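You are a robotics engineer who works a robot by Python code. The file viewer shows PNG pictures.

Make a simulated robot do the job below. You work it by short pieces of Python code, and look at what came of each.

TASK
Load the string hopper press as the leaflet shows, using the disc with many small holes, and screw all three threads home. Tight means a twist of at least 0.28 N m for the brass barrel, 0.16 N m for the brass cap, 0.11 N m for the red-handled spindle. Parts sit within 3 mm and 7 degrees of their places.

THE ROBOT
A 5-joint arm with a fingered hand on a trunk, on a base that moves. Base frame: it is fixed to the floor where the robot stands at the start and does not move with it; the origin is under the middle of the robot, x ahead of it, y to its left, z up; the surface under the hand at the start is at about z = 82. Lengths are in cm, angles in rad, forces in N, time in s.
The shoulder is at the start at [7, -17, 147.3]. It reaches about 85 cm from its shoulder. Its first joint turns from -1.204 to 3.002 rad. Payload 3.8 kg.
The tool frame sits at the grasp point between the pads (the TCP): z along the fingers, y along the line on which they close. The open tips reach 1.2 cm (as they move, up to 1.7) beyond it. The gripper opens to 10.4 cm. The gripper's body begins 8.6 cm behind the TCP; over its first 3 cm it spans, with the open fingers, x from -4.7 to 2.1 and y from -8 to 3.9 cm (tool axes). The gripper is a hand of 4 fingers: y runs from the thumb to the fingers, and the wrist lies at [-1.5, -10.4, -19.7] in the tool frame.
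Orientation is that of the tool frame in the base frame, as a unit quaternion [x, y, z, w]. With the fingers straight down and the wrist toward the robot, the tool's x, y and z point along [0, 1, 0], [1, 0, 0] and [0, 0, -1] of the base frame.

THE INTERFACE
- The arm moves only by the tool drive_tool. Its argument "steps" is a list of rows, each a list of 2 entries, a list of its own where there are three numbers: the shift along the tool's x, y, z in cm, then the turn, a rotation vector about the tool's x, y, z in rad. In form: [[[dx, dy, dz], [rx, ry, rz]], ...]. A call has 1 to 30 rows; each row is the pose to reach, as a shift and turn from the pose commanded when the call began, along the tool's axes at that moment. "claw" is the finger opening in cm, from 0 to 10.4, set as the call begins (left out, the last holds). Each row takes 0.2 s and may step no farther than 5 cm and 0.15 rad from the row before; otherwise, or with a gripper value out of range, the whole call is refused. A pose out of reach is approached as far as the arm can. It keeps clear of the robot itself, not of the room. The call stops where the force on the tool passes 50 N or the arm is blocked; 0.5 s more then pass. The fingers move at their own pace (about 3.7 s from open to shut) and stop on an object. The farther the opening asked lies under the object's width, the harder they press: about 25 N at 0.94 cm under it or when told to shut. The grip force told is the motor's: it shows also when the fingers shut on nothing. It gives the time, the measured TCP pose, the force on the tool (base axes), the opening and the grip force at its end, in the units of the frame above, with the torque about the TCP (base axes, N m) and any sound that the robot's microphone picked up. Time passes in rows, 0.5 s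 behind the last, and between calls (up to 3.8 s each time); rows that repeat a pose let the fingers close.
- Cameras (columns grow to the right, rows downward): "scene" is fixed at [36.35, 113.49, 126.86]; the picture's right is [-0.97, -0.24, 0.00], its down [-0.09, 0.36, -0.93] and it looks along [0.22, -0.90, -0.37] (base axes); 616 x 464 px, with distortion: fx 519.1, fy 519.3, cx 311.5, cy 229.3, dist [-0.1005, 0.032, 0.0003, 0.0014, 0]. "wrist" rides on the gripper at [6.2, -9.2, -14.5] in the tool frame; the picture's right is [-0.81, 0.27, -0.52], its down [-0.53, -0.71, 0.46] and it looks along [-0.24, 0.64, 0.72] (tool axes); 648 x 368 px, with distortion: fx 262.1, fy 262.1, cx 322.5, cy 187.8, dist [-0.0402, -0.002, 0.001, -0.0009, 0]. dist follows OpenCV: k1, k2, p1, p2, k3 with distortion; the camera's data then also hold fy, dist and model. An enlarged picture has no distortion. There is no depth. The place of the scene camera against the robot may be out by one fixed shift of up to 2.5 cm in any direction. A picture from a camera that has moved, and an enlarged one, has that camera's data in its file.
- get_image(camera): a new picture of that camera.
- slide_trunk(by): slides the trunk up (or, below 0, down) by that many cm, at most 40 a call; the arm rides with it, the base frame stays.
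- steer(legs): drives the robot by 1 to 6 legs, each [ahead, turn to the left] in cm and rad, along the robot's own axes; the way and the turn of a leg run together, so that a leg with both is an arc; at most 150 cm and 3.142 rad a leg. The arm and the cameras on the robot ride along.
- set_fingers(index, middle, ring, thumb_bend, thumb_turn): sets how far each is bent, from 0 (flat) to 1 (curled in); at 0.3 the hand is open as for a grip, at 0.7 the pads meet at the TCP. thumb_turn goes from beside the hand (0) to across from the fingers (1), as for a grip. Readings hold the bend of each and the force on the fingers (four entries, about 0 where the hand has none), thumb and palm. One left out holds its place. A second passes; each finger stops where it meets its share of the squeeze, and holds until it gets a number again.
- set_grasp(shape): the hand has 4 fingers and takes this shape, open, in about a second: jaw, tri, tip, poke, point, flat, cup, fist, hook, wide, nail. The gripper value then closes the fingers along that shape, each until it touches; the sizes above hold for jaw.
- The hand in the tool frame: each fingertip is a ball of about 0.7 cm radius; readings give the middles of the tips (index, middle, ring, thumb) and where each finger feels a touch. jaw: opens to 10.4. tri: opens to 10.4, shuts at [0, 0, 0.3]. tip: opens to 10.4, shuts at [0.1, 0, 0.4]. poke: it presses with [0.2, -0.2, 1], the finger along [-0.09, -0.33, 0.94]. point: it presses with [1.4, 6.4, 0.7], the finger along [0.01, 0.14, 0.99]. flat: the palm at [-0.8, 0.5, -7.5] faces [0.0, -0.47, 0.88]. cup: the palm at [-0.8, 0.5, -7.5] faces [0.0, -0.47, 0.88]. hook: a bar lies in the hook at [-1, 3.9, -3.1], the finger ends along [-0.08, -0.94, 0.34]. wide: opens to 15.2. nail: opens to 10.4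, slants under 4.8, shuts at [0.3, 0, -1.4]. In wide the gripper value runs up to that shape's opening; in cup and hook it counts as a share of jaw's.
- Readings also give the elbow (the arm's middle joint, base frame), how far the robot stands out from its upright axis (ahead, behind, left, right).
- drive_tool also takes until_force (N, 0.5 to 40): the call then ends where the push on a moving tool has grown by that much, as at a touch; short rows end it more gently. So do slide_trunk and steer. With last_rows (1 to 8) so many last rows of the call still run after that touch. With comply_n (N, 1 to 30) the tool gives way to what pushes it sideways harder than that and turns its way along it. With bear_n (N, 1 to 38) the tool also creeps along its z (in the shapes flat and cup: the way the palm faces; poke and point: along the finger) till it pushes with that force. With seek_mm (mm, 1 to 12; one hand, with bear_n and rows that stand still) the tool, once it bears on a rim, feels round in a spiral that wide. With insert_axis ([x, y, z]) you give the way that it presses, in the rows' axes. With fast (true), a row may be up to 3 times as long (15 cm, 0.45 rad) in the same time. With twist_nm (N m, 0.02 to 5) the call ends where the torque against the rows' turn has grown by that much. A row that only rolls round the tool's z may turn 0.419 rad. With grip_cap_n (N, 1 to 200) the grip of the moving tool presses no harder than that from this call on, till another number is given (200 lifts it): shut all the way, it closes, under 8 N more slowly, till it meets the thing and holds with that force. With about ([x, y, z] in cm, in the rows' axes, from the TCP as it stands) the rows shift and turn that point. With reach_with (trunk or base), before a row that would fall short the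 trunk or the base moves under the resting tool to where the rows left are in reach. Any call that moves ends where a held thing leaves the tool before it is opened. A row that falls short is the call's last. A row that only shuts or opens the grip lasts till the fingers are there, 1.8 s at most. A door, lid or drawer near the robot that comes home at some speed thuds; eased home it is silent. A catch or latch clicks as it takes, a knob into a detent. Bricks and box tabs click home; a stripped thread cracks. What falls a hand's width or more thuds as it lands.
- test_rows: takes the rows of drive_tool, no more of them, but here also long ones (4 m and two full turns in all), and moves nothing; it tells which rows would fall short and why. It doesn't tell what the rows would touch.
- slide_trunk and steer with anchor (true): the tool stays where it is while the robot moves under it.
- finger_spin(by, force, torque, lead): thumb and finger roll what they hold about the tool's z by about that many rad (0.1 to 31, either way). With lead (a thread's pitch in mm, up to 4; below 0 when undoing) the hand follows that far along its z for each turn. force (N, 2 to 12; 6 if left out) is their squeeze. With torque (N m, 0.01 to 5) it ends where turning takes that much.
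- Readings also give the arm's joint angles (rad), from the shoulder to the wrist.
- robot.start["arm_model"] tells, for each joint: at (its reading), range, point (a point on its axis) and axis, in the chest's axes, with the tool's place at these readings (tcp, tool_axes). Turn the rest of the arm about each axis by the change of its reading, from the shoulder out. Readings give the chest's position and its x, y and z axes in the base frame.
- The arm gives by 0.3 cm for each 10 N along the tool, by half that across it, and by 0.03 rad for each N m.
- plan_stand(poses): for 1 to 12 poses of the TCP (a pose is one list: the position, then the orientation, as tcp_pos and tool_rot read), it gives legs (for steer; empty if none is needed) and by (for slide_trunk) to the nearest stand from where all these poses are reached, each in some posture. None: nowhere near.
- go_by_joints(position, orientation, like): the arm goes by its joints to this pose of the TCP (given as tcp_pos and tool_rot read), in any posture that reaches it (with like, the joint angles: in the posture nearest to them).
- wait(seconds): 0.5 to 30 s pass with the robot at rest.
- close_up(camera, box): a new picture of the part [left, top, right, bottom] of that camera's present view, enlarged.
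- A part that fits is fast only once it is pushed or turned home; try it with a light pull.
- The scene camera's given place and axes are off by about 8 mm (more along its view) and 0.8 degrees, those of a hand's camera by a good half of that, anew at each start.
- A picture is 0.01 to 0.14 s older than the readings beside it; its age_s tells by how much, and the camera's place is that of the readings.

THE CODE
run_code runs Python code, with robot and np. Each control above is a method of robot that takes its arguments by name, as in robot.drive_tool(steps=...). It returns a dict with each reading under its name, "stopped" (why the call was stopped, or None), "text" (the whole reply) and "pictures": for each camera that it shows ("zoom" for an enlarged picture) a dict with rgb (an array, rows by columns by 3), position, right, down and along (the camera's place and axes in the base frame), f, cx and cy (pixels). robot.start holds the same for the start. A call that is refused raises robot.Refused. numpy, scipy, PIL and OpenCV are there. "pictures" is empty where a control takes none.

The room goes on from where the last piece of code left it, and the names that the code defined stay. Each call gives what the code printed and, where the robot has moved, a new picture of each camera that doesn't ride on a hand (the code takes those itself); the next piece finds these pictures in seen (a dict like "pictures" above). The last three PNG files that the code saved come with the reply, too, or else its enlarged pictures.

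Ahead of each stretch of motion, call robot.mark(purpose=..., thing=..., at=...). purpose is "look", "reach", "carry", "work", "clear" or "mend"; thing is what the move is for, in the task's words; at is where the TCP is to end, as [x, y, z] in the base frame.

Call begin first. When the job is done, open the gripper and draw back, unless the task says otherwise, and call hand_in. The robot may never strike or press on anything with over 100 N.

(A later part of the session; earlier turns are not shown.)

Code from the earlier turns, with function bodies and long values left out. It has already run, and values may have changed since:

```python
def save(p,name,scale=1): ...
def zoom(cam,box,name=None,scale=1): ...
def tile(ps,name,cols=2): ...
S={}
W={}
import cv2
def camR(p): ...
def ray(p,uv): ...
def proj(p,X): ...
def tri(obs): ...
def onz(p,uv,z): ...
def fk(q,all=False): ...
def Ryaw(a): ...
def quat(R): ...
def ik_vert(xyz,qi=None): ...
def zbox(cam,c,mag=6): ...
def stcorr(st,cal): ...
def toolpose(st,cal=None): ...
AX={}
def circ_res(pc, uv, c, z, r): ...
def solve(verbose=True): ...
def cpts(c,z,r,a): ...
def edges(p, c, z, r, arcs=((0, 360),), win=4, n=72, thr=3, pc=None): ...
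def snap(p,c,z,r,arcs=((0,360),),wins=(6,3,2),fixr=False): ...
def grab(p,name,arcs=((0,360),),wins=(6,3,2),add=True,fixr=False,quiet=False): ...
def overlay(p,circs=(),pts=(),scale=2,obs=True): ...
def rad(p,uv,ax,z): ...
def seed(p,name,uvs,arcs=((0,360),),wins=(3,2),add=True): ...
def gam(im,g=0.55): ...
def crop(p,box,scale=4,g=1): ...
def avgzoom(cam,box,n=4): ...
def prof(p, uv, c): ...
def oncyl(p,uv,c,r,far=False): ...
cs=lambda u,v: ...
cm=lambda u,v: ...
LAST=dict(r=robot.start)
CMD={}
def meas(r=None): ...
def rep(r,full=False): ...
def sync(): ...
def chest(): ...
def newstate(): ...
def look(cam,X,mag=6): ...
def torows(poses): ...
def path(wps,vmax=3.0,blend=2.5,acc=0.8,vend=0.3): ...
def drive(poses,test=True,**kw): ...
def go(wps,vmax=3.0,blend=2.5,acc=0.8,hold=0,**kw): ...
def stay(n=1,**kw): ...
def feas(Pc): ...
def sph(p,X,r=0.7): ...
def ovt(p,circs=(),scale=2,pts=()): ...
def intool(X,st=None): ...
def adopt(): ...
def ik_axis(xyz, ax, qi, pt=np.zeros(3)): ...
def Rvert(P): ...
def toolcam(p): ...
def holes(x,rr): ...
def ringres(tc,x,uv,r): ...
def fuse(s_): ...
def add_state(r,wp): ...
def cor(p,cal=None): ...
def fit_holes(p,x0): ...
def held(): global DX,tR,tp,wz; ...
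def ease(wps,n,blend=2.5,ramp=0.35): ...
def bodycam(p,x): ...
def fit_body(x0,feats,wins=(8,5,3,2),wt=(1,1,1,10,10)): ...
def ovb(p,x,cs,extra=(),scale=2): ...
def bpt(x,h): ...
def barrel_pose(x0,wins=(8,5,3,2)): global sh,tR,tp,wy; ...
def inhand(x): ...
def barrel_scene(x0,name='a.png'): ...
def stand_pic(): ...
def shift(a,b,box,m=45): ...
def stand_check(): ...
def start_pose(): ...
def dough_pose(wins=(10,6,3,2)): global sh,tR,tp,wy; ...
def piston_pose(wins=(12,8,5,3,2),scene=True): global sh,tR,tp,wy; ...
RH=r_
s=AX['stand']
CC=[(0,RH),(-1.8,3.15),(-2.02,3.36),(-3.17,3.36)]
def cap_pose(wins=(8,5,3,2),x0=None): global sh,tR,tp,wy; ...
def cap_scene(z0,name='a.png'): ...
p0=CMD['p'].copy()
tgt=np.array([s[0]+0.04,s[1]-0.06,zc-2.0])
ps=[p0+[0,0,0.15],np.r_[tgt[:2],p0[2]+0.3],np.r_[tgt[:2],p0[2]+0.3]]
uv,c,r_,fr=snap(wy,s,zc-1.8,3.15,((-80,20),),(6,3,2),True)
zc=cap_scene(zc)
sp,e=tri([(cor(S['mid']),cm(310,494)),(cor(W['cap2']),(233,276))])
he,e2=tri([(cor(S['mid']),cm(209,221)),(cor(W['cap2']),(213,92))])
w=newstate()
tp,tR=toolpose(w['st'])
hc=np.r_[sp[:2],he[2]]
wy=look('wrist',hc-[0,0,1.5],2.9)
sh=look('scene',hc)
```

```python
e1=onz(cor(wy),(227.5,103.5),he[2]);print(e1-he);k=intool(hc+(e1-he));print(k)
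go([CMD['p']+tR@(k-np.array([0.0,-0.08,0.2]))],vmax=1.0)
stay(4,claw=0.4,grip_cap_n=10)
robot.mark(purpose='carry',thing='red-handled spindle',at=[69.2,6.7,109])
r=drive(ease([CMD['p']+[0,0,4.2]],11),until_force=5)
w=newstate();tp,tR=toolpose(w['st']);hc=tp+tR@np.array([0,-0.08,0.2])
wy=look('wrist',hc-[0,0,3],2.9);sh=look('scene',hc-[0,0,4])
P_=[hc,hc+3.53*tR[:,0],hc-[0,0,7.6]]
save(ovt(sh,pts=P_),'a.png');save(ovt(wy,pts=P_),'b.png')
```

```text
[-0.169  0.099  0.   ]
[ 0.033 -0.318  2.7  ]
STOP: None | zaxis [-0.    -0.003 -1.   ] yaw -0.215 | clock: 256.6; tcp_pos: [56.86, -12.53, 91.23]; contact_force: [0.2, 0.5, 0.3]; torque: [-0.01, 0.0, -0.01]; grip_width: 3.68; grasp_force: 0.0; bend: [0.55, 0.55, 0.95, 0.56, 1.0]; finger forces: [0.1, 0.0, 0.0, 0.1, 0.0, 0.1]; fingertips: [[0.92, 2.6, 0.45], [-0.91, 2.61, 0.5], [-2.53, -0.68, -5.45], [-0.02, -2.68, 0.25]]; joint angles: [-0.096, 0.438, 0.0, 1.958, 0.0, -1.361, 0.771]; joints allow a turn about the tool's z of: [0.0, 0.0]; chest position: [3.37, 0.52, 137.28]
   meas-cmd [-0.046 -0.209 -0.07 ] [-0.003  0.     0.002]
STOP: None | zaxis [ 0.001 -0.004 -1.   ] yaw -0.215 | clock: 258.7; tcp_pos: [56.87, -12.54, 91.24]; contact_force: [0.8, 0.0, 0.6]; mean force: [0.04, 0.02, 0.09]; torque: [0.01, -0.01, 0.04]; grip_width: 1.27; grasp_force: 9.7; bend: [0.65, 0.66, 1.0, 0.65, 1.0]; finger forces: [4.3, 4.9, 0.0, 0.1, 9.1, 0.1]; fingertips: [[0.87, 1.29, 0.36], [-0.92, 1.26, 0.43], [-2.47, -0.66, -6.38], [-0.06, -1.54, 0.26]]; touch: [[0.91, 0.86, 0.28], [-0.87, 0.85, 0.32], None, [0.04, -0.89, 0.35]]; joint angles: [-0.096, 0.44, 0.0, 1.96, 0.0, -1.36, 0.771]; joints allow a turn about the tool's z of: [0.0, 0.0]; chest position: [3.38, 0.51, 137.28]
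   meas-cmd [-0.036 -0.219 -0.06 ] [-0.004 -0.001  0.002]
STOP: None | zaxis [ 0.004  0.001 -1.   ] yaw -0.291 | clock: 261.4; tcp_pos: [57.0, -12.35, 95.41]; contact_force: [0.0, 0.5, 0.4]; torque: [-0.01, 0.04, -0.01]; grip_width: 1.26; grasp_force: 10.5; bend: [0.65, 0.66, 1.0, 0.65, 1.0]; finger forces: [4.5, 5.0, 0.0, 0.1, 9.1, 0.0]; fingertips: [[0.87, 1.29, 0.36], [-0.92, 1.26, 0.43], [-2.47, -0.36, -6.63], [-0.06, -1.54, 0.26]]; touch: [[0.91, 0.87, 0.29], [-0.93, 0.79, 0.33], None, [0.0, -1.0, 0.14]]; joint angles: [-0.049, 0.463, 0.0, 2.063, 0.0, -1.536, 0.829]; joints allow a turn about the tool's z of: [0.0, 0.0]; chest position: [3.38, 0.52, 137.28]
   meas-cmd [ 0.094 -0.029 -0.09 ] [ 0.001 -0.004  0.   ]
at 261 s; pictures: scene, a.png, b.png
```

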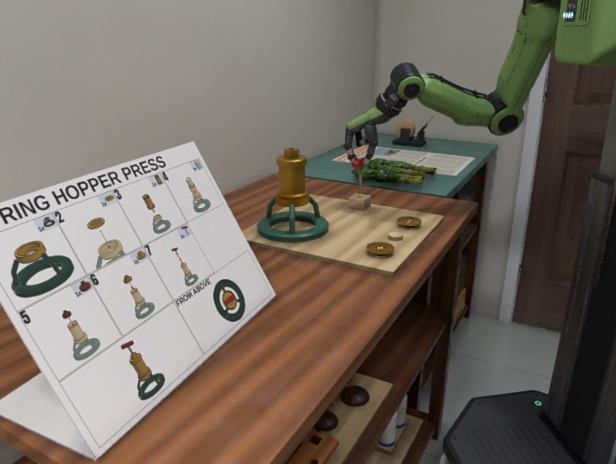

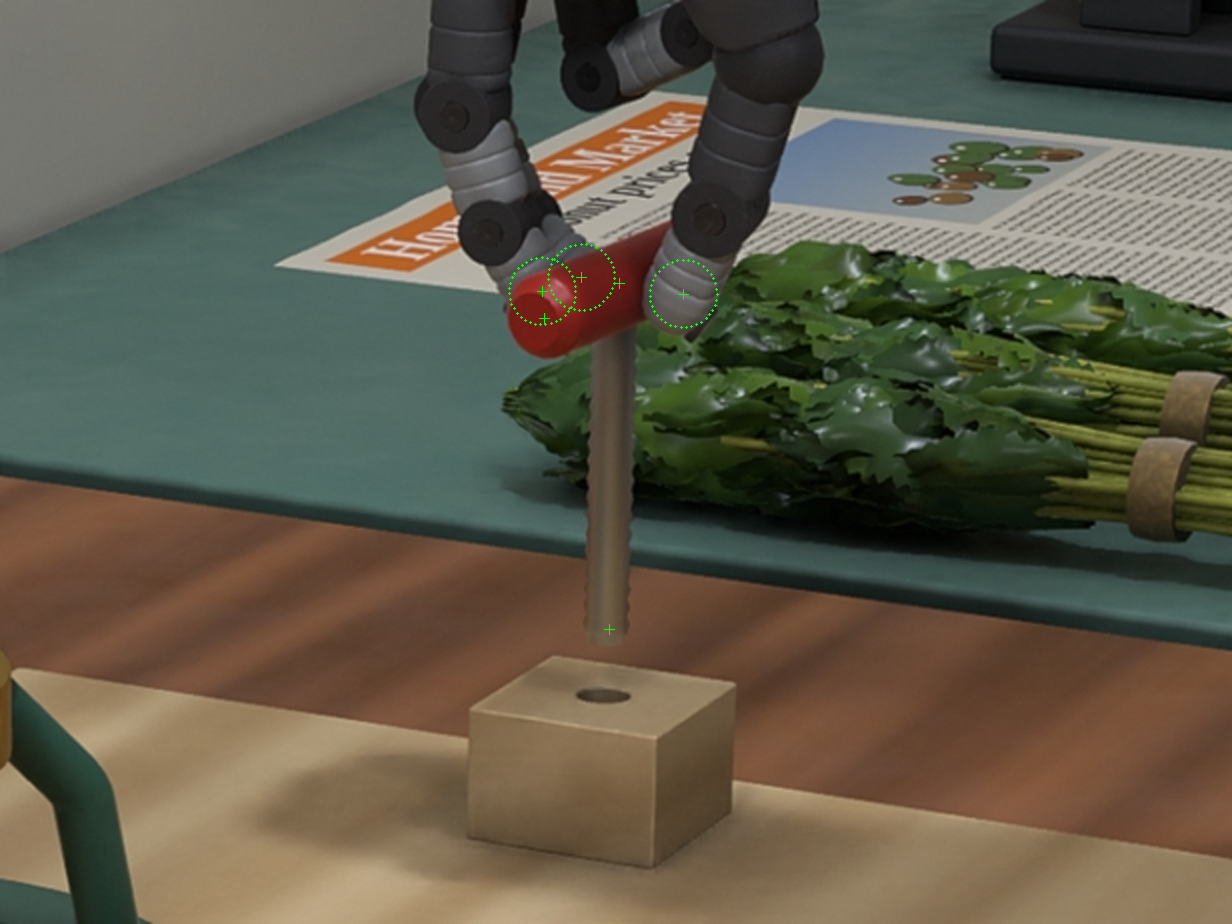

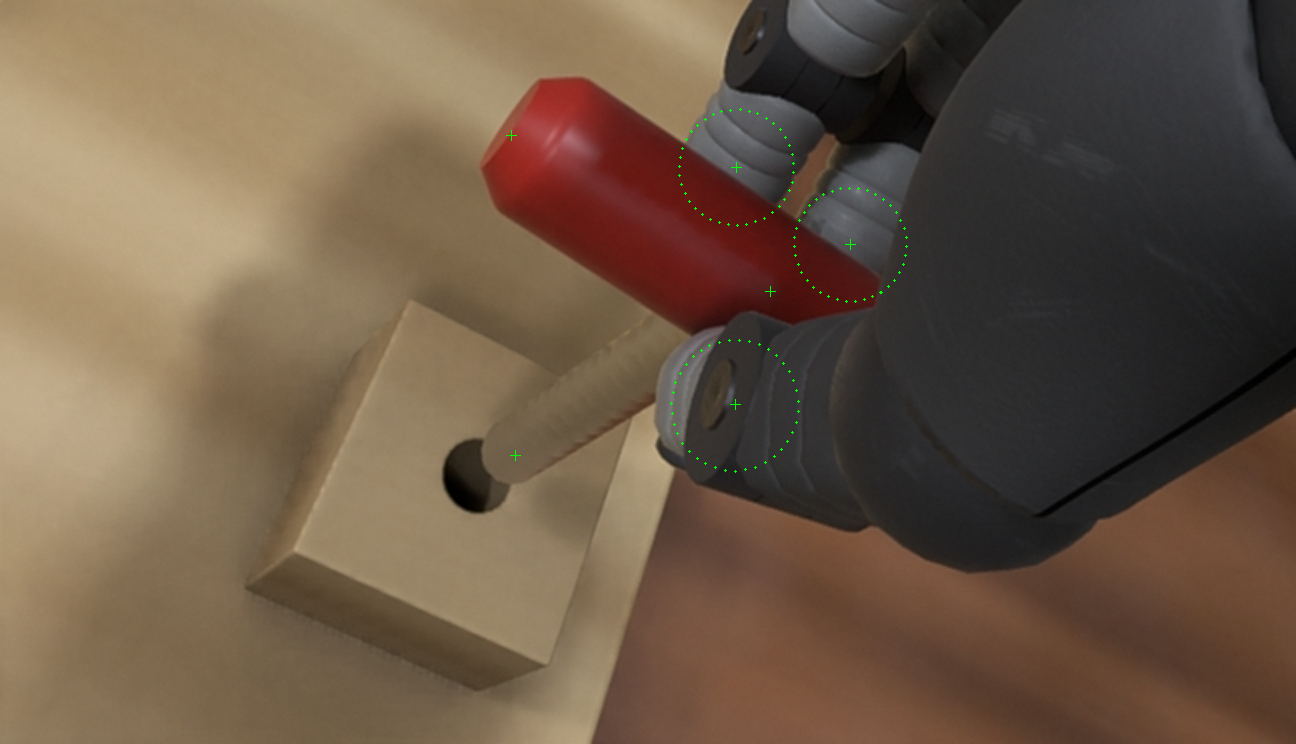

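```python
s=AX['stand'];tgt=np.array([s[0]+0.0,s[1]-0.02,zc+8.0+0.6])
drive(ease([[62.5,-4.5,111.0],[tgt[0]-0.3,tgt[1]-0.4,111.4],tgt],24,blend=5))
def spindle_look():
    global tp,tR,wy,sh,hc
    w=newstate();tp,tR=toolpose(w['st']);hc=tp+tR@np.array([0.03,-0.04,0.2]);tip=tp+tR@np.array([0.03,-0.04,8.0])
    wy=look('wrist',np.r_[s,zc+0.5],6);sh=look('scene',np.r_[s,zc+4])
    P_=[hc,hc+3.53*tR[:,0],tip]
    save(ovt(sh,[(s,zc,RH)],pts=P_),'a.png');save(ovt(wy,[(s,zc,RH)],pts=P_),'b.png');print('tip guess',tip)
spindle_look()
```

```text
STOP: None | zaxis [-0.001 -0.002 -1.   ] yaw 0.251 | clock: 266.7; tcp_pos: [69.37, 6.56, 110.37]; contact_force: [0.2, 0.0, -0.7]; torque: [-0.01, 0.01, -0.02]; grip_width: 1.19; grasp_force: 10.3; bend: [0.65, 0.66, 1.0, 0.65, 1.0]; finger forces: [5.0, 4.7, 0.0, 0.1, 9.5, 0.0]; fingertips: [[0.87, 1.29, 0.36], [-0.92, 1.26, 0.43], [-2.47, -0.36, -6.63], [0.18, -1.48, 0.24]]; touch: [[0.87, 0.79, 0.28], [-0.83, 0.74, 0.27], None, [0.11, -1.04, 0.32]]; joint angles: [0.663, 0.089, 0.0, 1.679, 0.0, -1.702, 0.115]; joints allow a turn about the tool's z of: [0.0, 0.0]; chest position: [3.37, 0.53, 137.28]
   meas-cmd [ 0.168 -0.084 -0.072] [-0.002  0.001 -0.001]
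tip guess [ 69.297   6.637 102.375]
at 267 s; pictures: scene, a.png, b.png
```

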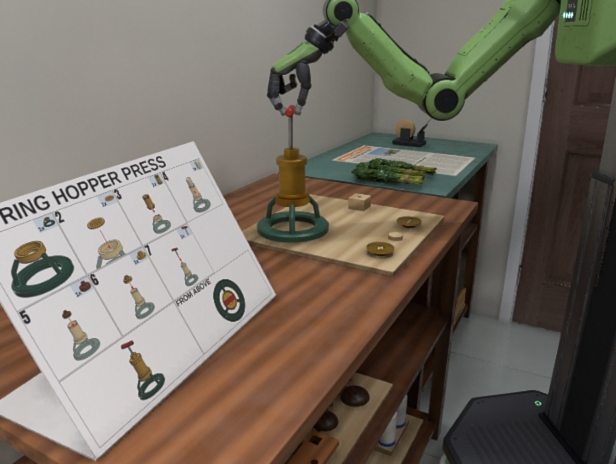

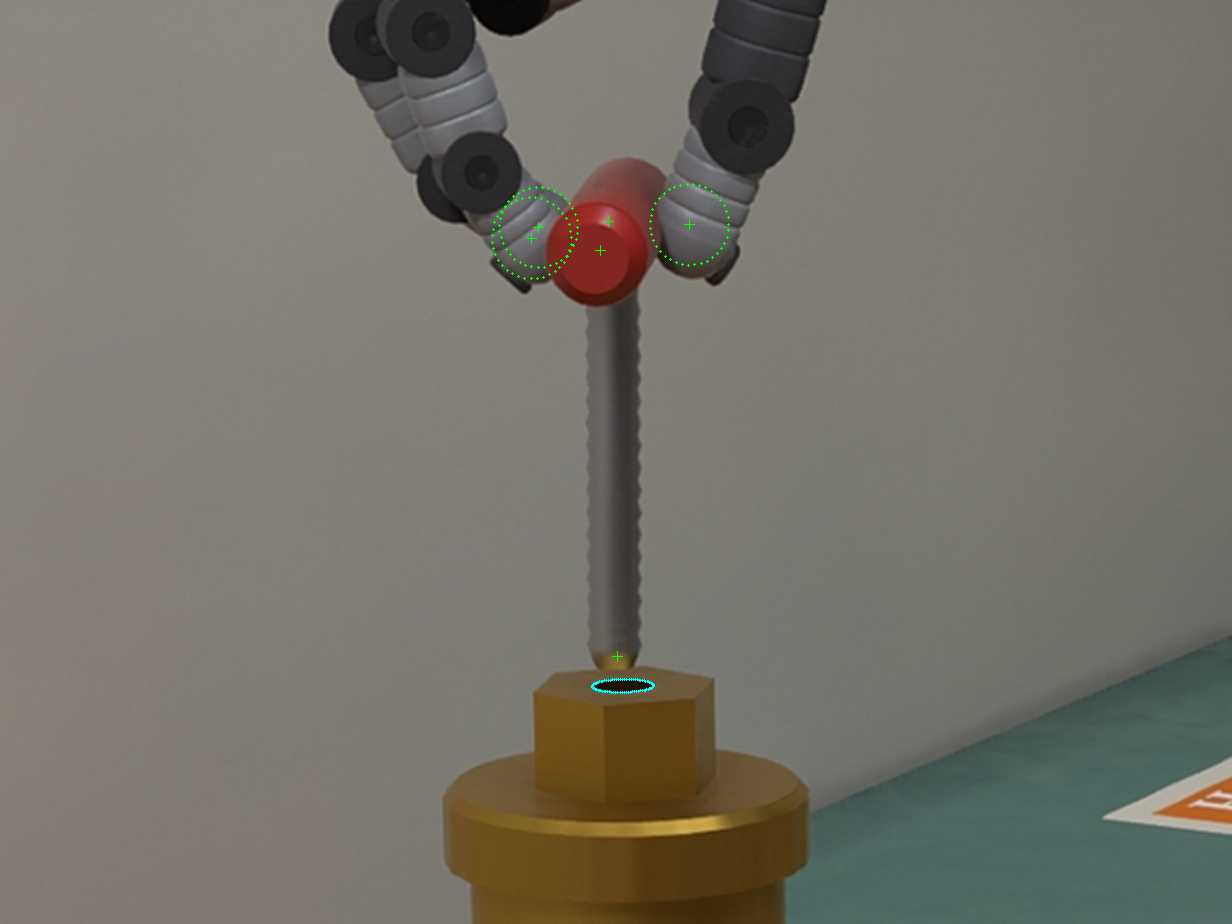

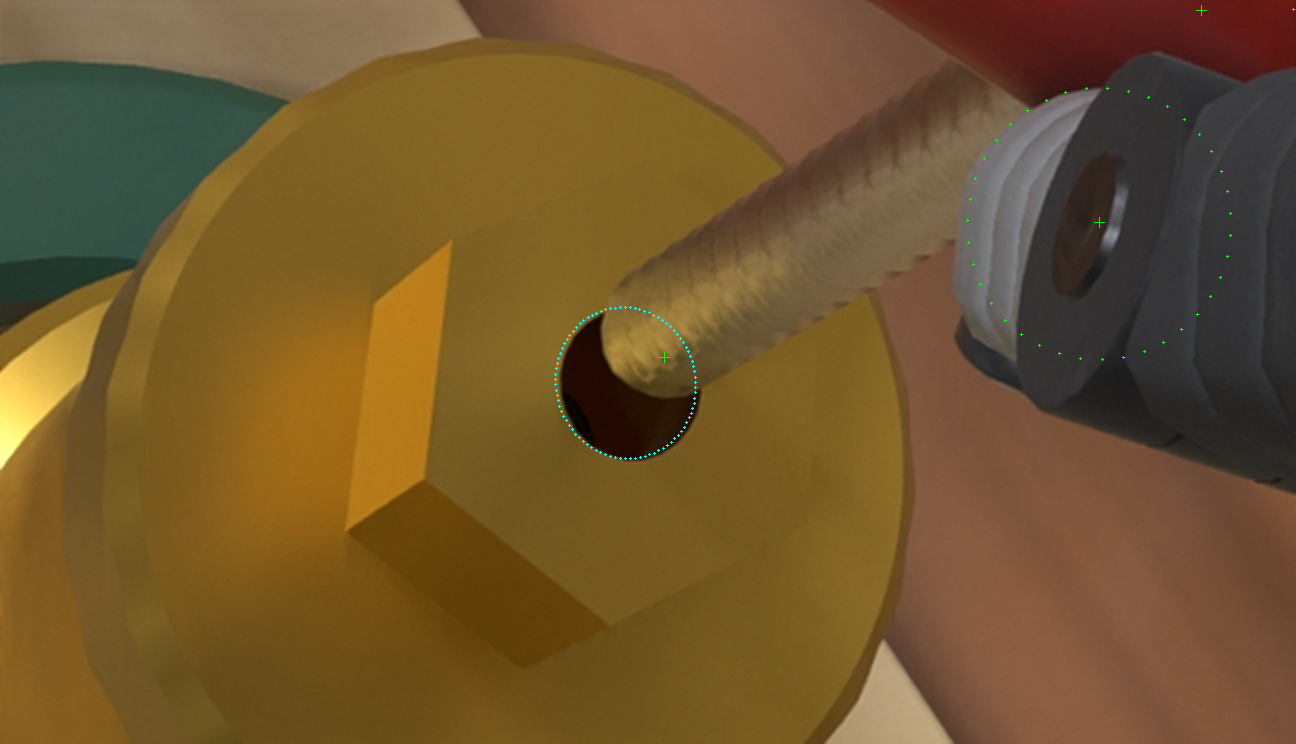

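```python
h2=lambda u,v:((u+.5)/2-.5,(v+.5)/2-.5)
T1,e1=tri([(cor(sh),h2(615,652)),(cor(wy),h2(664,333))]);H1,e2=tri([(cor(sh),h2(623,686)),(cor(wy),h2(631,385))]);print(T1,H1,e1,e2,H1-T1)
p0=CMD['p']+np.r_[(H1-T1)[:2],0]
zs=[0.0,0.1,0.25,0.4,0.55,0.7,0.85,1.0]+list(np.arange(1.2,3.3,0.2))
r=drive([(p,Rvert(p)) for p in [p0-[0,0,z] for z in zs]],until_force=3.5)
spindle_look()
```

```text
[ 69.342   6.758 102.485] [ 69.213   6.616 101.822] [0.04, 0.04] [0.01, 0.01] [-0.129 -0.142 -0.663]
STOP: stopped in row 13: the force on the tool changed by as much as was asked; the commanded pose now lies on the row's line, as far along as the tool got | zaxis [ 0.    -0.003 -1.   ] yaw 0.251 | clock: 269.7; tcp_pos: [69.27, 6.6, 108.87]; contact_force: [1.3, 3.0, -0.3]; torque: [0.03, -0.02, -0.02]; grip_width: 1.35; grasp_force: 10.1; bend: [0.65, 0.65, 1.0, 0.65, 1.0]; finger forces: [5.4, 5.3, 0.1, 0.0, 8.9, 0.0]; fingertips: [[0.76, 1.39, 0.45], [-0.92, 1.26, 0.43], [-2.47, -0.36, -6.63], [-0.05, -1.47, 0.27]]; touch: [[0.73, 0.94, 0.24], [-0.83, 0.79, 0.3], None, [-0.03, -0.9, 0.15]]; joint angles: [0.632, 0.093, 0.0, 1.677, 0.0, -1.667, 0.119]; joints allow a turn about the tool's z of: [0.0, 0.0]; chest position: [3.47, 0.7, 137.22]; stopped in row 13: the force on the tool changed by as much as was asked; the commanded pose now lies on the row's line, as far along as the tool got
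   meas-cmd [0. 0. 0.] [0. 0. 0.]
tip guess [ 69.217   6.531 100.927]
at 270 s; pictures: scene, a.png, b.png
```

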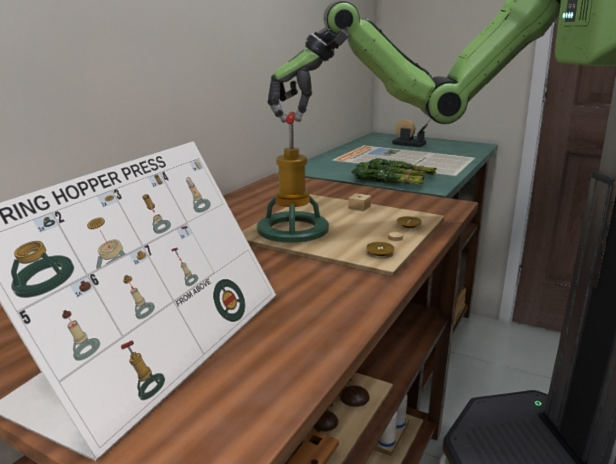

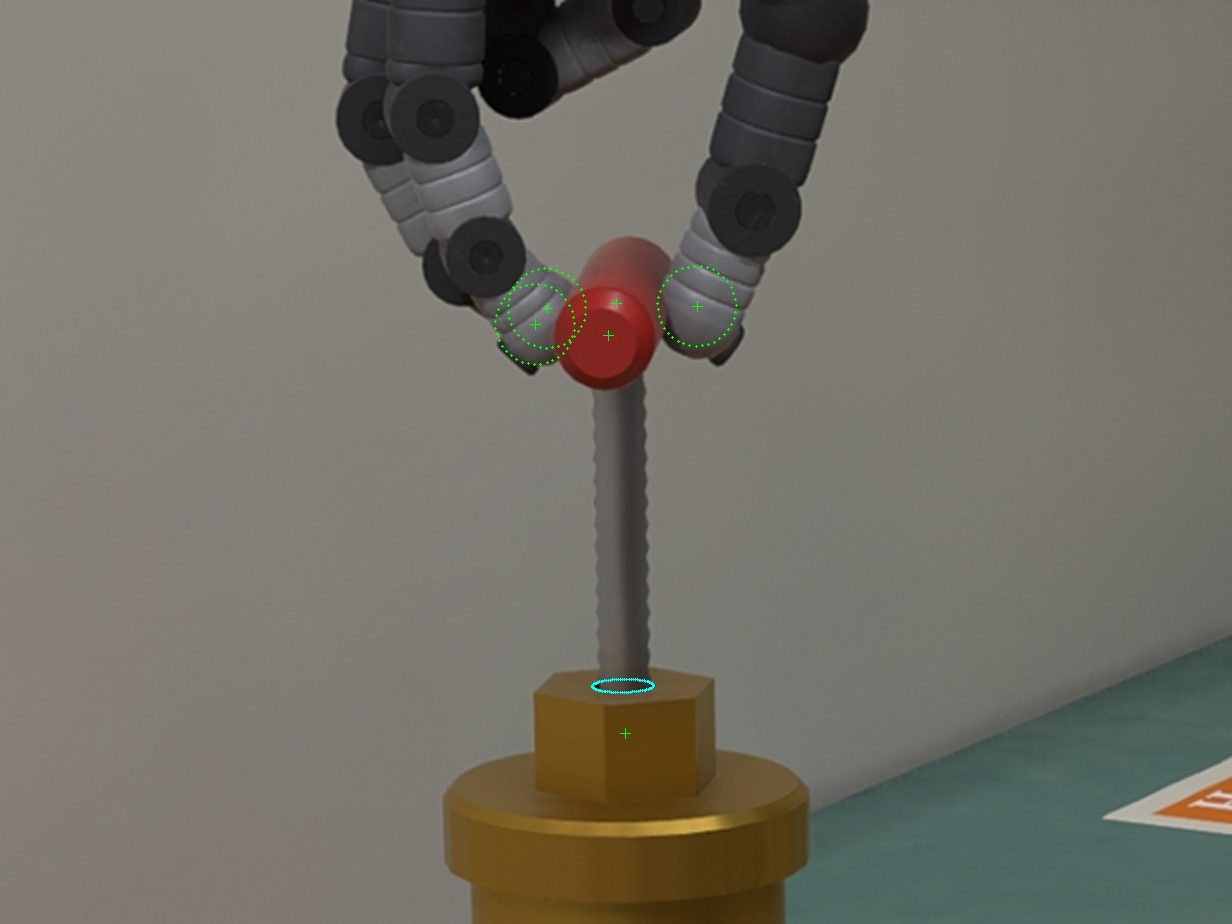

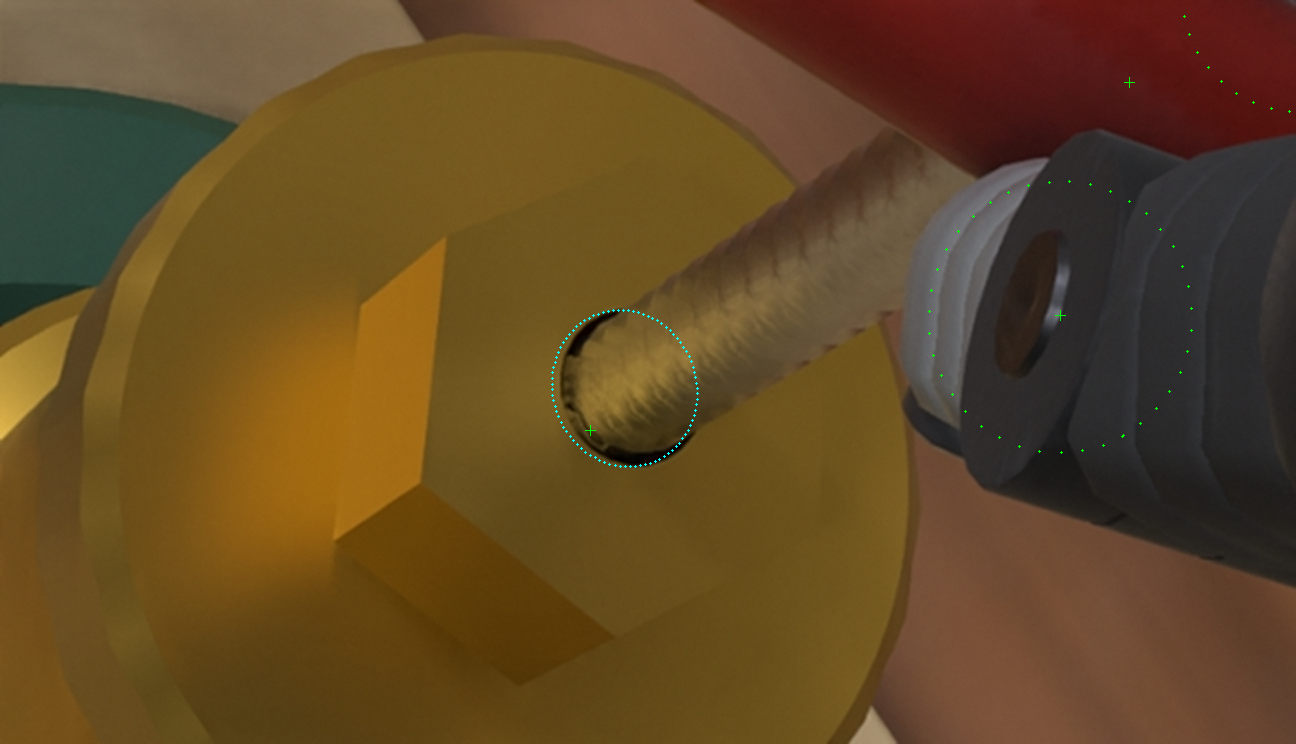

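```python
s=AX['stand'];RC=2.9;A0=0.251+np.pi/2+1.15
pA=np.r_[s+RC*np.array([np.cos(A0),np.sin(A0)]),111.8]
robot.mark(purpose='reach',thing='red-handled spindle',at=[round(pA[0],1),round(pA[1],1),108.8])
stay(1,claw=3.4)
drive(ease([CMD['p']+[0,0,2.7],pA],7,blend=0.7))
rep(robot.set_grasp(shape='poke'))
w=newstate();tp,tR=toolpose(w['st']);sh=look('scene',np.r_[s,109.5]);wy=look('wrist',np.r_[s,108],2.5)
hd=np.array([np.cos(1.822),np.sin(1.822),0]);hc=np.r_[s,108.6]
save(ovt(sh,pts=[hc,hc+3.53*hd]),'a.png');save(ovt(wy,[(s,zc,RH)],pts=[hc,hc+3.53*hd]),'b.png')
```

```text
STOP: None | zaxis [ 0.    -0.003 -1.   ] yaw 0.249 | clock: 271.0; tcp_pos: [69.18, 6.38, 108.89]; contact_force: [-0.6, 0.6, 0.6]; mean force: [0.39, 1.28, -0.21]; torque: [0.01, -0.01, 0.0]; grip_width: 3.44; grasp_force: 0.0; bend: [0.57, 0.56, 0.96, 0.57, 1.0]; finger forces: [0.1, 0.0, 0.0, 0.0, 0.0, 0.0]; fingertips: [[0.78, 2.41, 0.45], [-0.79, 2.45, 0.32], [-2.5, -0.69, -5.62], [-0.06, -2.49, 0.32]]; joint angles: [0.63, 0.093, 0.0, 1.681, 0.0, -1.67, 0.119]; joints allow a turn about the tool's z of: [0.0, 0.0]; chest position: [3.38, 0.72, 137.26]
   meas-cmd [-0.09 -0.22  0.02] [ 0.    -0.    -0.002]
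STOP: None | zaxis [ 0.002  0.003 -1.   ] yaw 0.284 | clock: 272.9; tcp_pos: [66.29, 6.84, 111.88]; contact_force: [-0.1, -0.8, -0.3]; torque: [0.02, 0.0, 0.01]; grip_width: 3.46; grasp_force: 0.1; bend: [0.57, 0.56, 0.95, 0.57, 1.0]; finger forces: [0.1, 0.1, 0.0, 0.0, 0.1, 0.0]; fingertips: [[0.78, 2.41, 0.45], [-0.79, 2.45, 0.32], [-2.48, -0.67, -5.5], [-0.06, -2.49, 0.32]]; joint angles: [0.628, 0.068, 0.0, 1.819, 0.0, -1.799, 0.094]; joints allow a turn about the tool's z of: [0.0, 0.0]; chest position: [3.37, 0.73, 137.26]
   meas-cmd [-0.054 -0.314  0.08 ] [ 0.003 -0.002 -0.006]
STOP: None | zaxis [ 0.004  0.005 -1.   ] yaw 0.287 | clock: 274.5; tcp_pos: [66.16, 6.98, 111.81]; contact_force: [-0.1, 1.0, -0.4]; torque: [0.0, 0.01, 0.0]; grip_width: 0.0; grasp_force: 0.0; bend: [0.68, 0.92, 0.93, 1.0, 0.95]; finger forces: [0.0, 0.0, 0.0, 0.0, 0.0, 0.0]; fingertips: [[0.34, 0.61, 0.52], [-0.81, -0.27, -4.59], [-2.44, -0.68, -5.14], [1.2, 0.14, -3.9]]; joint angles: [0.63, 0.066, 0.0, 1.817, 0.0, -1.799, 0.094]; chest position: [3.37, 0.72, 137.26]
at 274 s; pictures: scene, a.png, b.png
```

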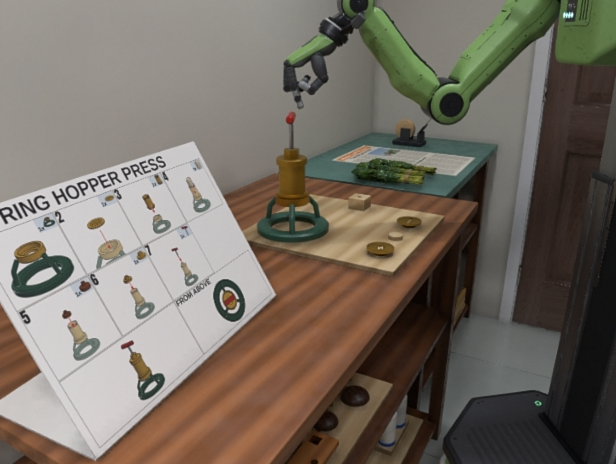

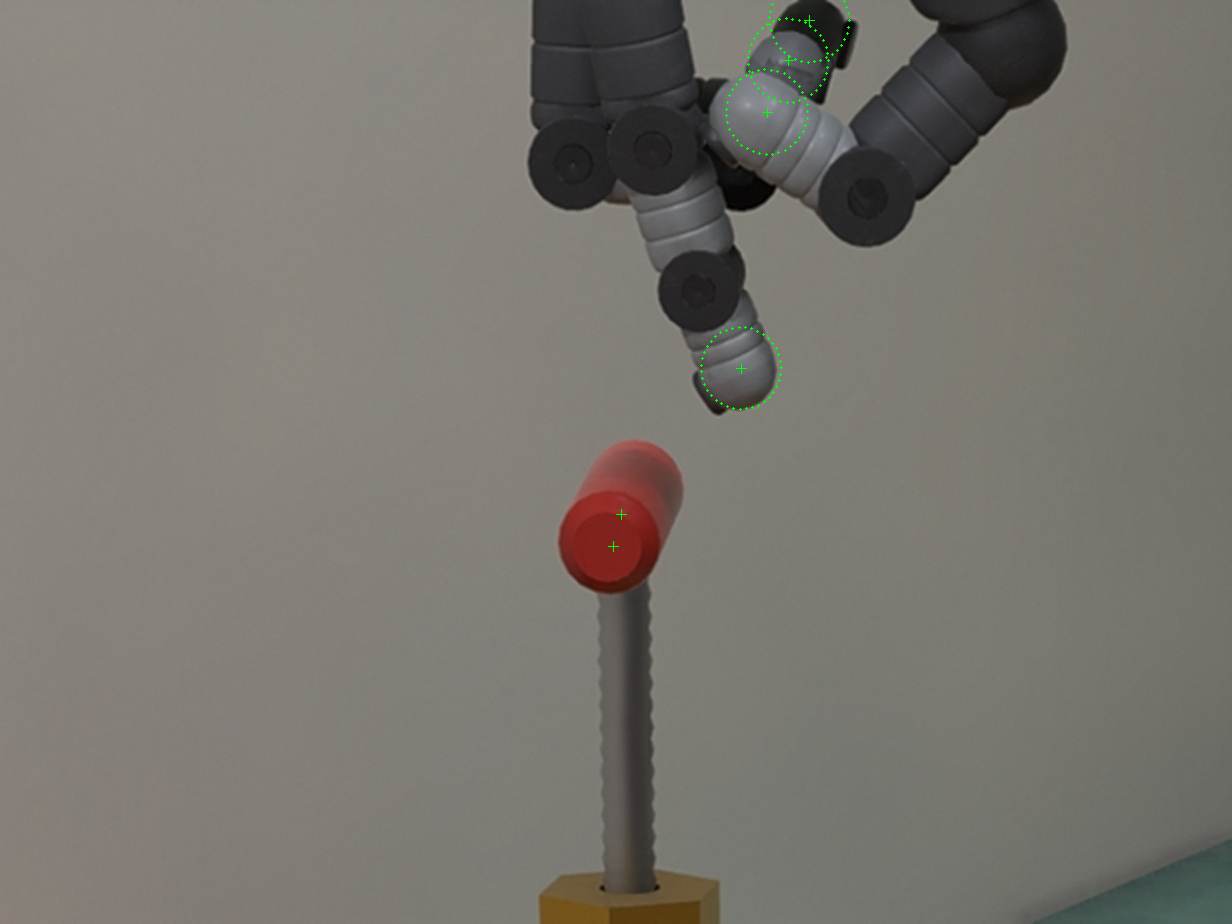

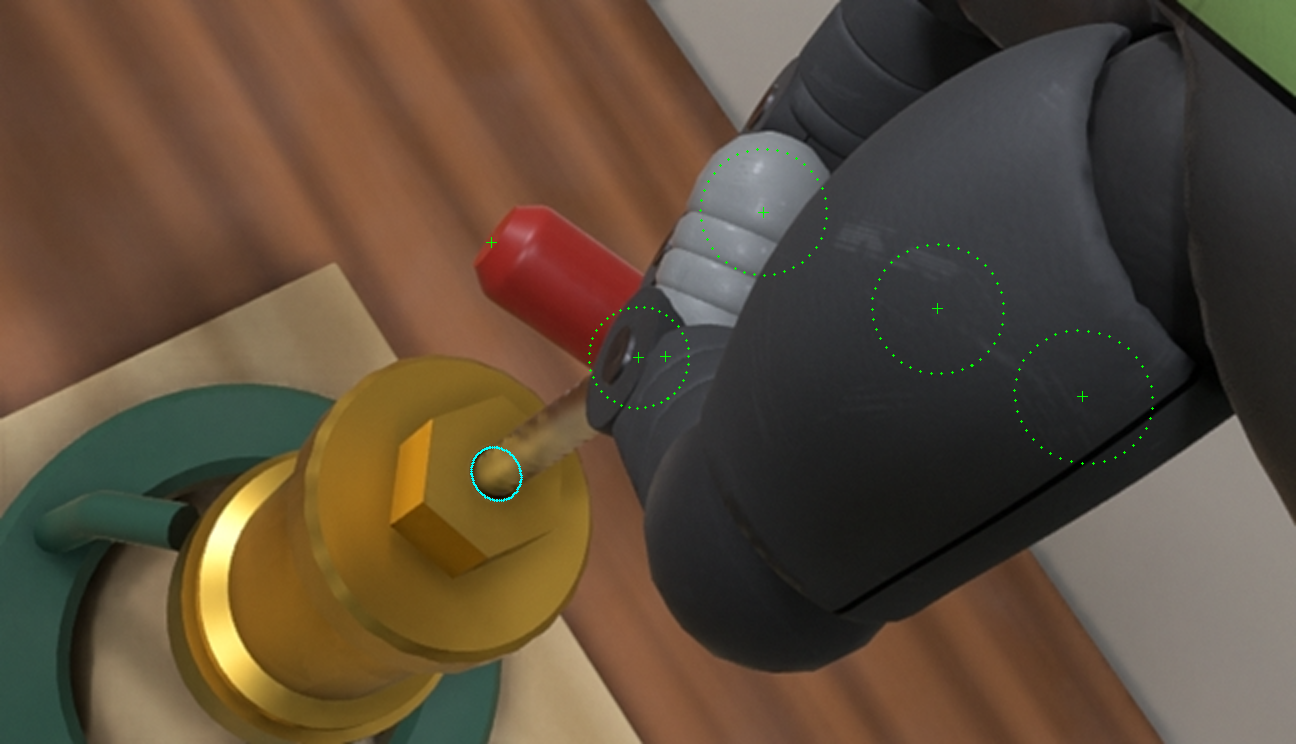

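```python
print(tp-CMD['p']);CMD['p']=CMD['p']+np.array([-0.1,-0.2,0.03])
FP=np.array([0.36,0.75,0.17])
def crank_pose(a,z,R=None):
    X=np.r_[s+(R or RC)*np.array([np.cos(a),np.sin(a)]),z];Rr=Ryaw(0.25)
    for _ in range(2): p=X-Rr@FP;Rr=Rvert(p)
    return X-Rr@FP,Rr
def finger_polar():
    p,R=meas();d=(p+R@FP)[:2]-s;return np.arctan2(d[1],d[0]),np.linalg.norm(d),(p+R@FP)[2]
def handle_fit(a0,z0,name='a.png'):
    # silhouette fit of the red handle in the scene picture
    p=look('scene',np.r_[s,106.5]);pc=cor(p);im=p['rgb'].astype(float);red=((im[...,0]>1.55*im[...,1])&(im[...,2]>0.7*im[...,1])&(im[...,0]>50))
    red[300:]=0;red[:,:150]=0;red[:,470:]=0
    t=np.linspace(0,2*np.pi,16,endpoint=False)
    def sil(a,z):
        h=np.array([np.cos(a),np.sin(a),0]);n=np.array([-h[1],h[0],0])
        P=np.concatenate([np.r_[s,z]+l*h+r*(np.outer(np.cos(t),n)+np.outer(np.sin(t),[0,0,1])) for l,r in[(-3.5,.6),(-3.15,.9),(3.15,.9),(3.5,.6)]])
        m=np.zeros(red.shape,np.uint8);cv2.fillConvexPoly(m,cv2.convexHull((proj(pc,P)*16).astype(np.int32)),1,shift=4);return m>0
    def cost(a,z): m=sil(a,z);return 3*(red&~m).sum()+0.5*(m&~red).sum()
    a,z=a0,z0
    for da,dz in[(0.1,0.1),(0.025,0.025),(0.006,0.006)]:
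        _,a,z=min((cost(a+i*da,z+j*dz),a+i*da,z+j*dz) for i in range(-5,6) for j in range(-5,6))
    out=p['rgb'].copy();cs_,_=cv2.findContours(sil(a,z).astype(np.uint8),cv2.RETR_LIST,cv2.CHAIN_APPROX_NONE);out[cs_[0][::4,0,1],cs_[0][::4,0,0]]=(0,255,255);save(out,name,1.5)
    print('handle angle',round(a,3),'z',round(z,3));return a,z
ha,hz=handle_fit(1.8,108.6);HZ0=hz;HA0=ha
a_start=ha+1.05
p1,_=crank_pose(a_start,hz)
drive(ease([p1],6))
robot.mark(purpose='work',thing='red-handled spindle',at=[round(s[0],1),round(s[1],1),108.0])
angs=a_start-np.linspace(0,2*np.pi+0.45,24)[1:]
r=drive([crank_pose(a,hz-0.33*max(a_start-0.45-a,0)/6.283) for a in angs],until_force=3)
fa,fr_,fz=finger_polar();print('finger',fa,fr_,fz)
ha,hz=handle_fit(fa-0.6,hz-0.3);stand_check()
```

```text
[-0.123 -0.185  0.065]
handle angle 1.8 z 108.619
STOP: None | zaxis [ 0.     0.007 -1.   ] yaw 0.288 | clock: 276.0; tcp_pos: [65.76, 6.8, 108.73]; contact_force: [-0.2, 0.0, 0.2]; torque: [0.0, 0.02, 0.0]; grip_width: 0.0; grasp_force: 0.1; bend: [0.71, 0.93, 0.95, 1.0, 1.0]; finger forces: [0.1, 0.0, 0.0, 0.0, 0.1, 0.0]; fingertips: [[0.31, -0.15, 0.28], [-0.93, -0.29, -4.73], [-2.56, -0.77, -5.49], [0.63, -0.26, -4.17]]; joint angles: [0.56, 0.065, 0.0, 1.813, 0.0, -1.726, 0.098]; joints allow a turn about the tool's z of: [0.0, 0.0]; chest position: [3.37, 0.72, 137.26]
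   meas-cmd [-0.049 -0.139 -0.059] [ 0.007 -0.    -0.002]
STOP: None | zaxis [-0.004  0.001 -1.   ] yaw 0.321 | clock: 284.2; tcp_pos: [66.47, 7.97, 108.35]; contact_force: [-1.0, -0.3, 0.7]; torque: [0.02, -0.02, 0.02]; grip_width: 0.0; grasp_force: 0.0; bend: [0.71, 0.93, 0.95, 1.0, 1.0]; finger forces: [0.7, 0.0, 0.0, 0.0, 0.1, 0.0]; fingertips: [[0.17, -0.06, 0.34], [-0.93, -0.29, -4.73], [-2.56, -0.77, -5.49], [0.63, -0.42, -4.06]]; touch: [[0.48, 0.64, -0.18], None, None, None]; joint angles: [0.579, 0.045, 0.0, 1.761, 0.0, -1.7, 0.066]; joints allow a turn about the tool's z of: [0.0, 0.0]; chest position: [3.37, 0.72, 137.26]
   meas-cmd [ 0.005 -0.076 -0.109] [0.001 0.004 0.002]
finger 2.4185634865665144 2.8473560398936764 108.17777673105982
handle angle 2.131 z 108.238
leg (0, 0, 0.96) ring (1, 0, 0.96)
at 284 s; pictures: scene, a.png
```

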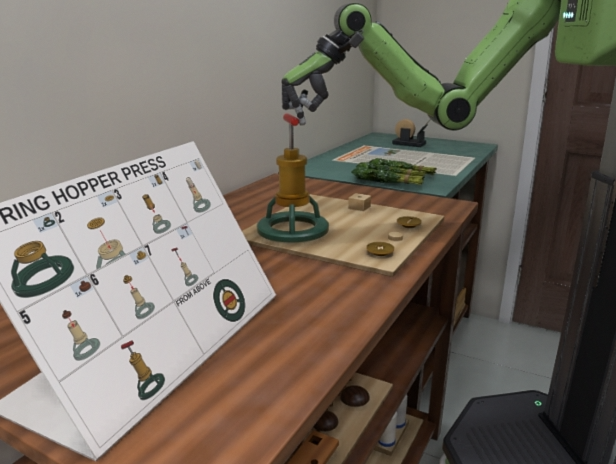

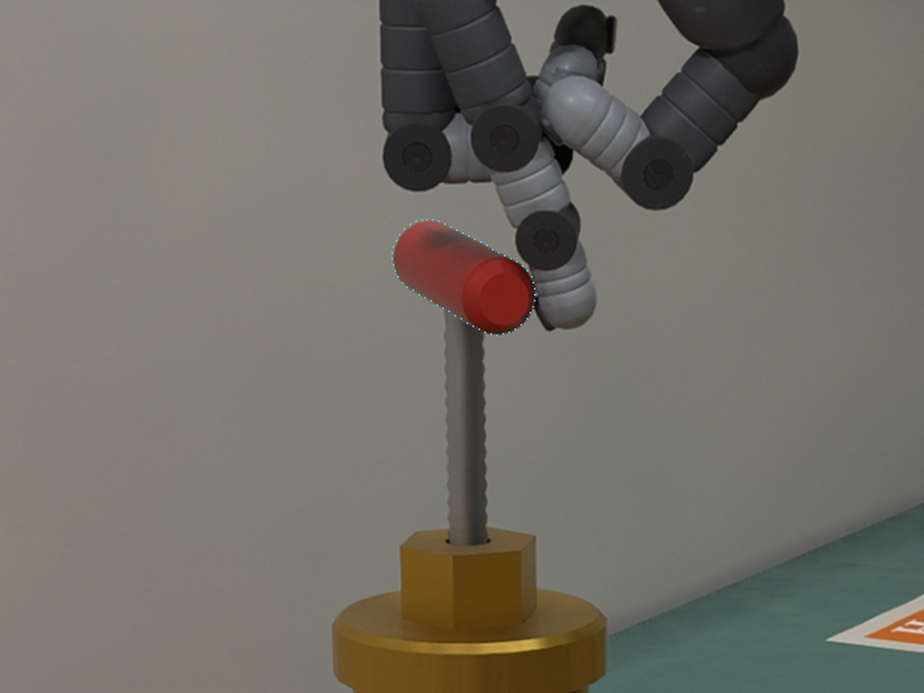

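```python
FP=np.array([0.27,0.0,0.05])
fa,fr_,fz=finger_polar();print(fa,fr_,fz)
turned=HA0+2*np.pi-ha
for k in range(4):
    da=np.linspace(0,8.4,29)[1:]
    r=drive([crank_pose(fa-d,hz+0.05-0.4*d/6.283,RC+(fr_-RC)*max(0,1-d/0.9)) for d in da],until_force=3)
    fa1,fr_,fz=finger_polar();print('finger',fa1,fr_,fz)
    ha,hz1=handle_fit(fa1-0.55,fz);leg,ring=stand_check();print('down in all',HZ0-hz1)
    bad=(hz-hz1)<0.4;hz=hz1;fa=fa1
    if r['stopped'] or bad or abs(leg[0])>2: break
```

```text
2.635456418011052 3.2216355749621126 108.30056050746487
STOP: None | zaxis [ 0.004  0.005 -1.   ] yaw 0.264 | clock: 294.5; tcp_pos: [71.75, 7.88, 107.61]; contact_force: [1.1, 1.7, 0.1]; torque: [-0.03, -0.03, 0.03]; grip_width: 0.0; grasp_force: 0.1; bend: [0.74, 0.93, 0.95, 1.0, 1.0]; finger forces: [1.6, 0.0, 0.0, 0.1, 0.0, 0.1]; fingertips: [[0.45, -0.65, 0.04], [-0.93, -0.29, -4.73], [-2.56, -0.77, -5.49], [0.63, -0.42, -4.06]]; touch: [[-0.28, -0.94, 0.01], None, None, None]; joint angles: [0.682, 0.08, 0.0, 1.529, 0.0, -1.564, 0.108]; joints allow a turn about the tool's z of: [0.0, 0.0]; chest position: [3.39, 0.76, 137.26]
   meas-cmd [-0.041  0.039 -0.193] [ 0.005 -0.004  0.003]
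finger 0.5374537946610904 2.884078608413928 107.56098575255297
handle angle -0.05 z 107.685
leg (0, 0, 0.96) ring (1, 0, 0.96)
down in all 0.9340142474470383
STOP: None | zaxis [ 0.003  0.003 -1.   ] yaw 0.15 | clock: 304.9; tcp_pos: [69.27, 3.5, 107.04]; contact_force: [1.3, -0.7, -0.8]; torque: [0.04, -0.01, 0.01]; grip_width: 0.0; grasp_force: 0.2; bend: [0.74, 0.93, 0.95, 1.0, 1.0]; finger forces: [0.8, 0.0, 0.0, 0.1, 0.0, 0.0]; fingertips: [[0.31, -0.58, -0.01], [-0.93, -0.29, -4.73], [-2.56, -0.77, -5.49], [0.57, -0.32, -4.11]]; touch: [[0.8, -1.07, 0.0], None, None, None]; joint angles: [0.576, 0.148, 0.0, 1.702, 0.0, -1.648, 0.209]; joints allow a turn about the tool's z of: [0.0, 0.0]; chest position: [3.41, 0.72, 137.26]
   meas-cmd [ 0.053  0.003 -0.21 ] [ 0.003 -0.003  0.004]
finger -1.5613223583734623 2.897404747979562 106.99070479117151
handle angle -2.311 z 107.16
leg (0, 0, 0.95) ring (0, -1, 0.96)
down in all 1.4592952088284932
STOP: stopped in row 9: the force on the tool changed by as much as was asked; the commanded pose now lies on the row's line, as far along as the tool got | zaxis [ 0.     0.007 -1.   ] yaw 0.319 | clock: 308.5; tcp_pos: [66.83, 8.24, 107.13]; contact_force: [-1.1, -0.4, 0.5]; torque: [0.02, -0.04, 0.0]; grip_width: 0.0; grasp_force: 0.0; bend: [0.73, 0.93, 0.95, 1.0, 1.0]; finger forces: [1.8, 0.1, 0.0, 0.1, 0.1, 0.2]; fingertips: [[0.34, -0.56, 0.07], [-0.93, -0.29, -4.73], [-2.56, -0.77, -5.49], [0.57, -0.32, -4.11]]; touch: [[0.52, 0.52, -0.43], None, None, None]; joint angles: [0.567, 0.045, 0.0, 1.728, 0.0, -1.649, 0.07]; joints allow a turn about the tool's z of: [0.0, 0.0]; chest position: [3.33, 0.71, 137.26]; stopped in row 9: the force on the tool changed by as much as was asked; the commanded pose now lies on the row's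 line, as far along as the tool got
   meas-cmd [0. 0. 0.] [0. 0. 0.]
finger 2.5008307210681058 3.065054878569351 107.08182443838461
handle angle 2.045 z 107.032
leg (0, 0, 0.96) ring (1, 0, 0.96)
down in all 1.587175561615382
at 309 s; pictures: scene, a.png
```

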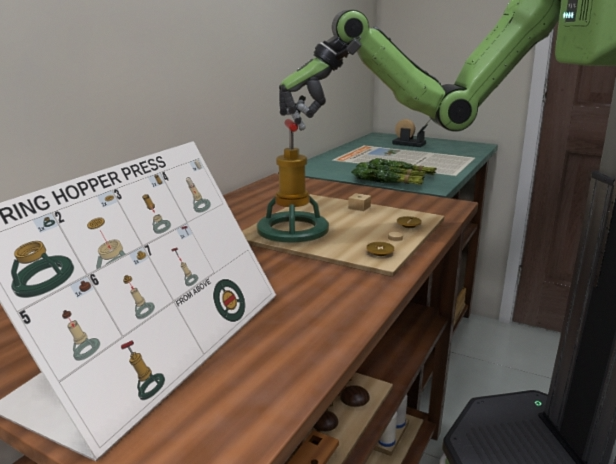

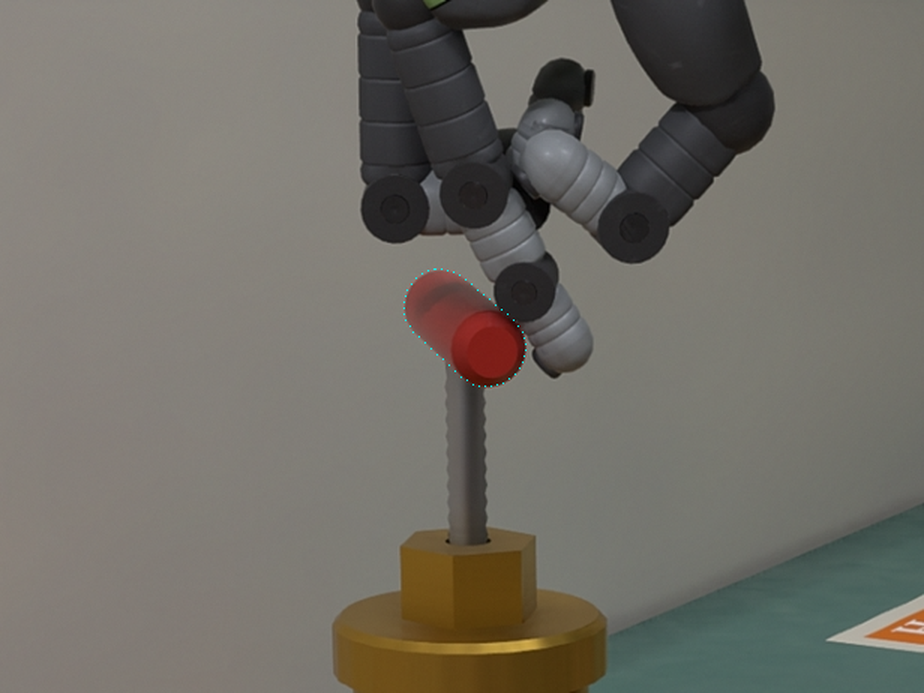

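```python
Rj=Rvert([s[0]-0.3,s[1]+1.05,hz+0.2]);pj=np.r_[s,hz]-Rj@np.array([-1.1,-0.03,0.2]);print(pj)
robot.mark(purpose='reach',thing='red-handled spindle',at=pj.round(1).tolist())
drive(ease([CMD['p']+[-0.5,-0.2,2.6],np.r_[pj[:2],110.4]],8,blend=0.8))
rep(robot.set_grasp(shape='jaw'))
ha,hz=handle_fit(ha,hz)
w=newstate();tp,tR=toolpose(w['st']);print('off',tp-CMD['p']);CMD['p']=CMD['p']+0.8*(tp-CMD['p'])
drive(ease([pj],8),claw=4.0)
w=newstate();tp,tR=toolpose(w['st']);print('axis in tool',intool(np.r_[s,hz]))
hd=np.array([np.cos(ha),np.sin(ha),0]);hc=np.r_[s,hz]
save(ovt(look('scene',hc),pts=[hc,hc+3.53*hd]),'a.png');save(ovt(look('wrist',hc,2.8),[(s,zc,RH)],pts=[hc,hc+3.53*hd]),'b.png')
```

```text
[ 68.923   7.729 107.232]
STOP: None | zaxis [-0.001 -0.002 -1.   ] yaw 0.289 | clock: 310.5; tcp_pos: [69.08, 7.77, 110.14]; contact_force: [-0.3, 0.4, -0.4]; torque: [-0.02, -0.03, -0.03]; grip_width: 0.0; grasp_force: 0.0; bend: [0.71, 0.93, 0.95, 1.0, 1.0]; finger forces: [0.0, 0.1, 0.0, 0.0, 0.0, 0.0]; fingertips: [[0.27, -0.03, 0.34], [-0.93, -0.29, -4.73], [-2.56, -0.77, -5.49], [0.57, -0.32, -4.11]]; joint angles: [0.667, 0.066, 0.0, 1.674, 0.0, -1.698, 0.084]; joints allow a turn about the tool's z of: [0.0, 0.0]; chest position: [3.39, 0.72, 137.26]
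   meas-cmd [ 0.157  0.041 -0.26 ] [-0.002  0.001  0.008]
STOP: None | zaxis [-0.001 -0.002 -1.   ] yaw 0.289 | clock: 311.4; tcp_pos: [69.09, 7.77, 110.14]; contact_force: [1.3, 0.2, -0.4]; torque: [0.01, 0.0, -0.01]; grip_width: 9.56; grasp_force: 0.2; bend: [0.32, 0.34, 0.37, 0.34, 0.97]; finger forces: [0.0, 0.0, 0.0, 0.0, 0.0, 0.0]; fingertips: [[0.49, 5.47, 0.4], [-1.06, 5.4, 0.4], [-2.82, 5.09, 0.18], [-0.03, -5.77, 0.22]]; joint angles: [0.667, 0.066, 0.0, 1.674, 0.0, -1.698, 0.084]; chest position: [3.38, 0.73, 137.26]
handle angle 2.045 z 107.032
off [ 0.072  0.026 -0.17 ]
STOP: None | zaxis [ 0.    -0.003 -1.   ] yaw 0.289 | clock: 313.7; tcp_pos: [68.87, 7.59, 107.32]; contact_force: [-0.6, -0.5, -0.9]; torque: [0.0, -0.02, -0.04]; grip_width: 4.05; grasp_force: 0.1; bend: [0.55, 0.55, 0.54, 0.55, 1.0]; finger forces: [0.0, 0.0, 0.0, 0.0, 0.0, 0.0]; fingertips: [[0.66, 2.67, 0.37], [-1.07, 2.75, 0.42], [-2.71, 2.8, -0.04], [-0.06, -2.76, 0.28]]; joint angles: [0.613, 0.066, 0.0, 1.649, 0.0, -1.621, 0.087]; joints allow a turn about the tool's z of: [0.0, 0.0]; chest position: [3.38, 0.72, 137.26]
   meas-cmd [-0.053 -0.139  0.088] [-0.003 -0.     0.006]
axis in tool [-1.018 -0.015  0.288]
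at 314 s; pictures: scene, a.png, b.png
```

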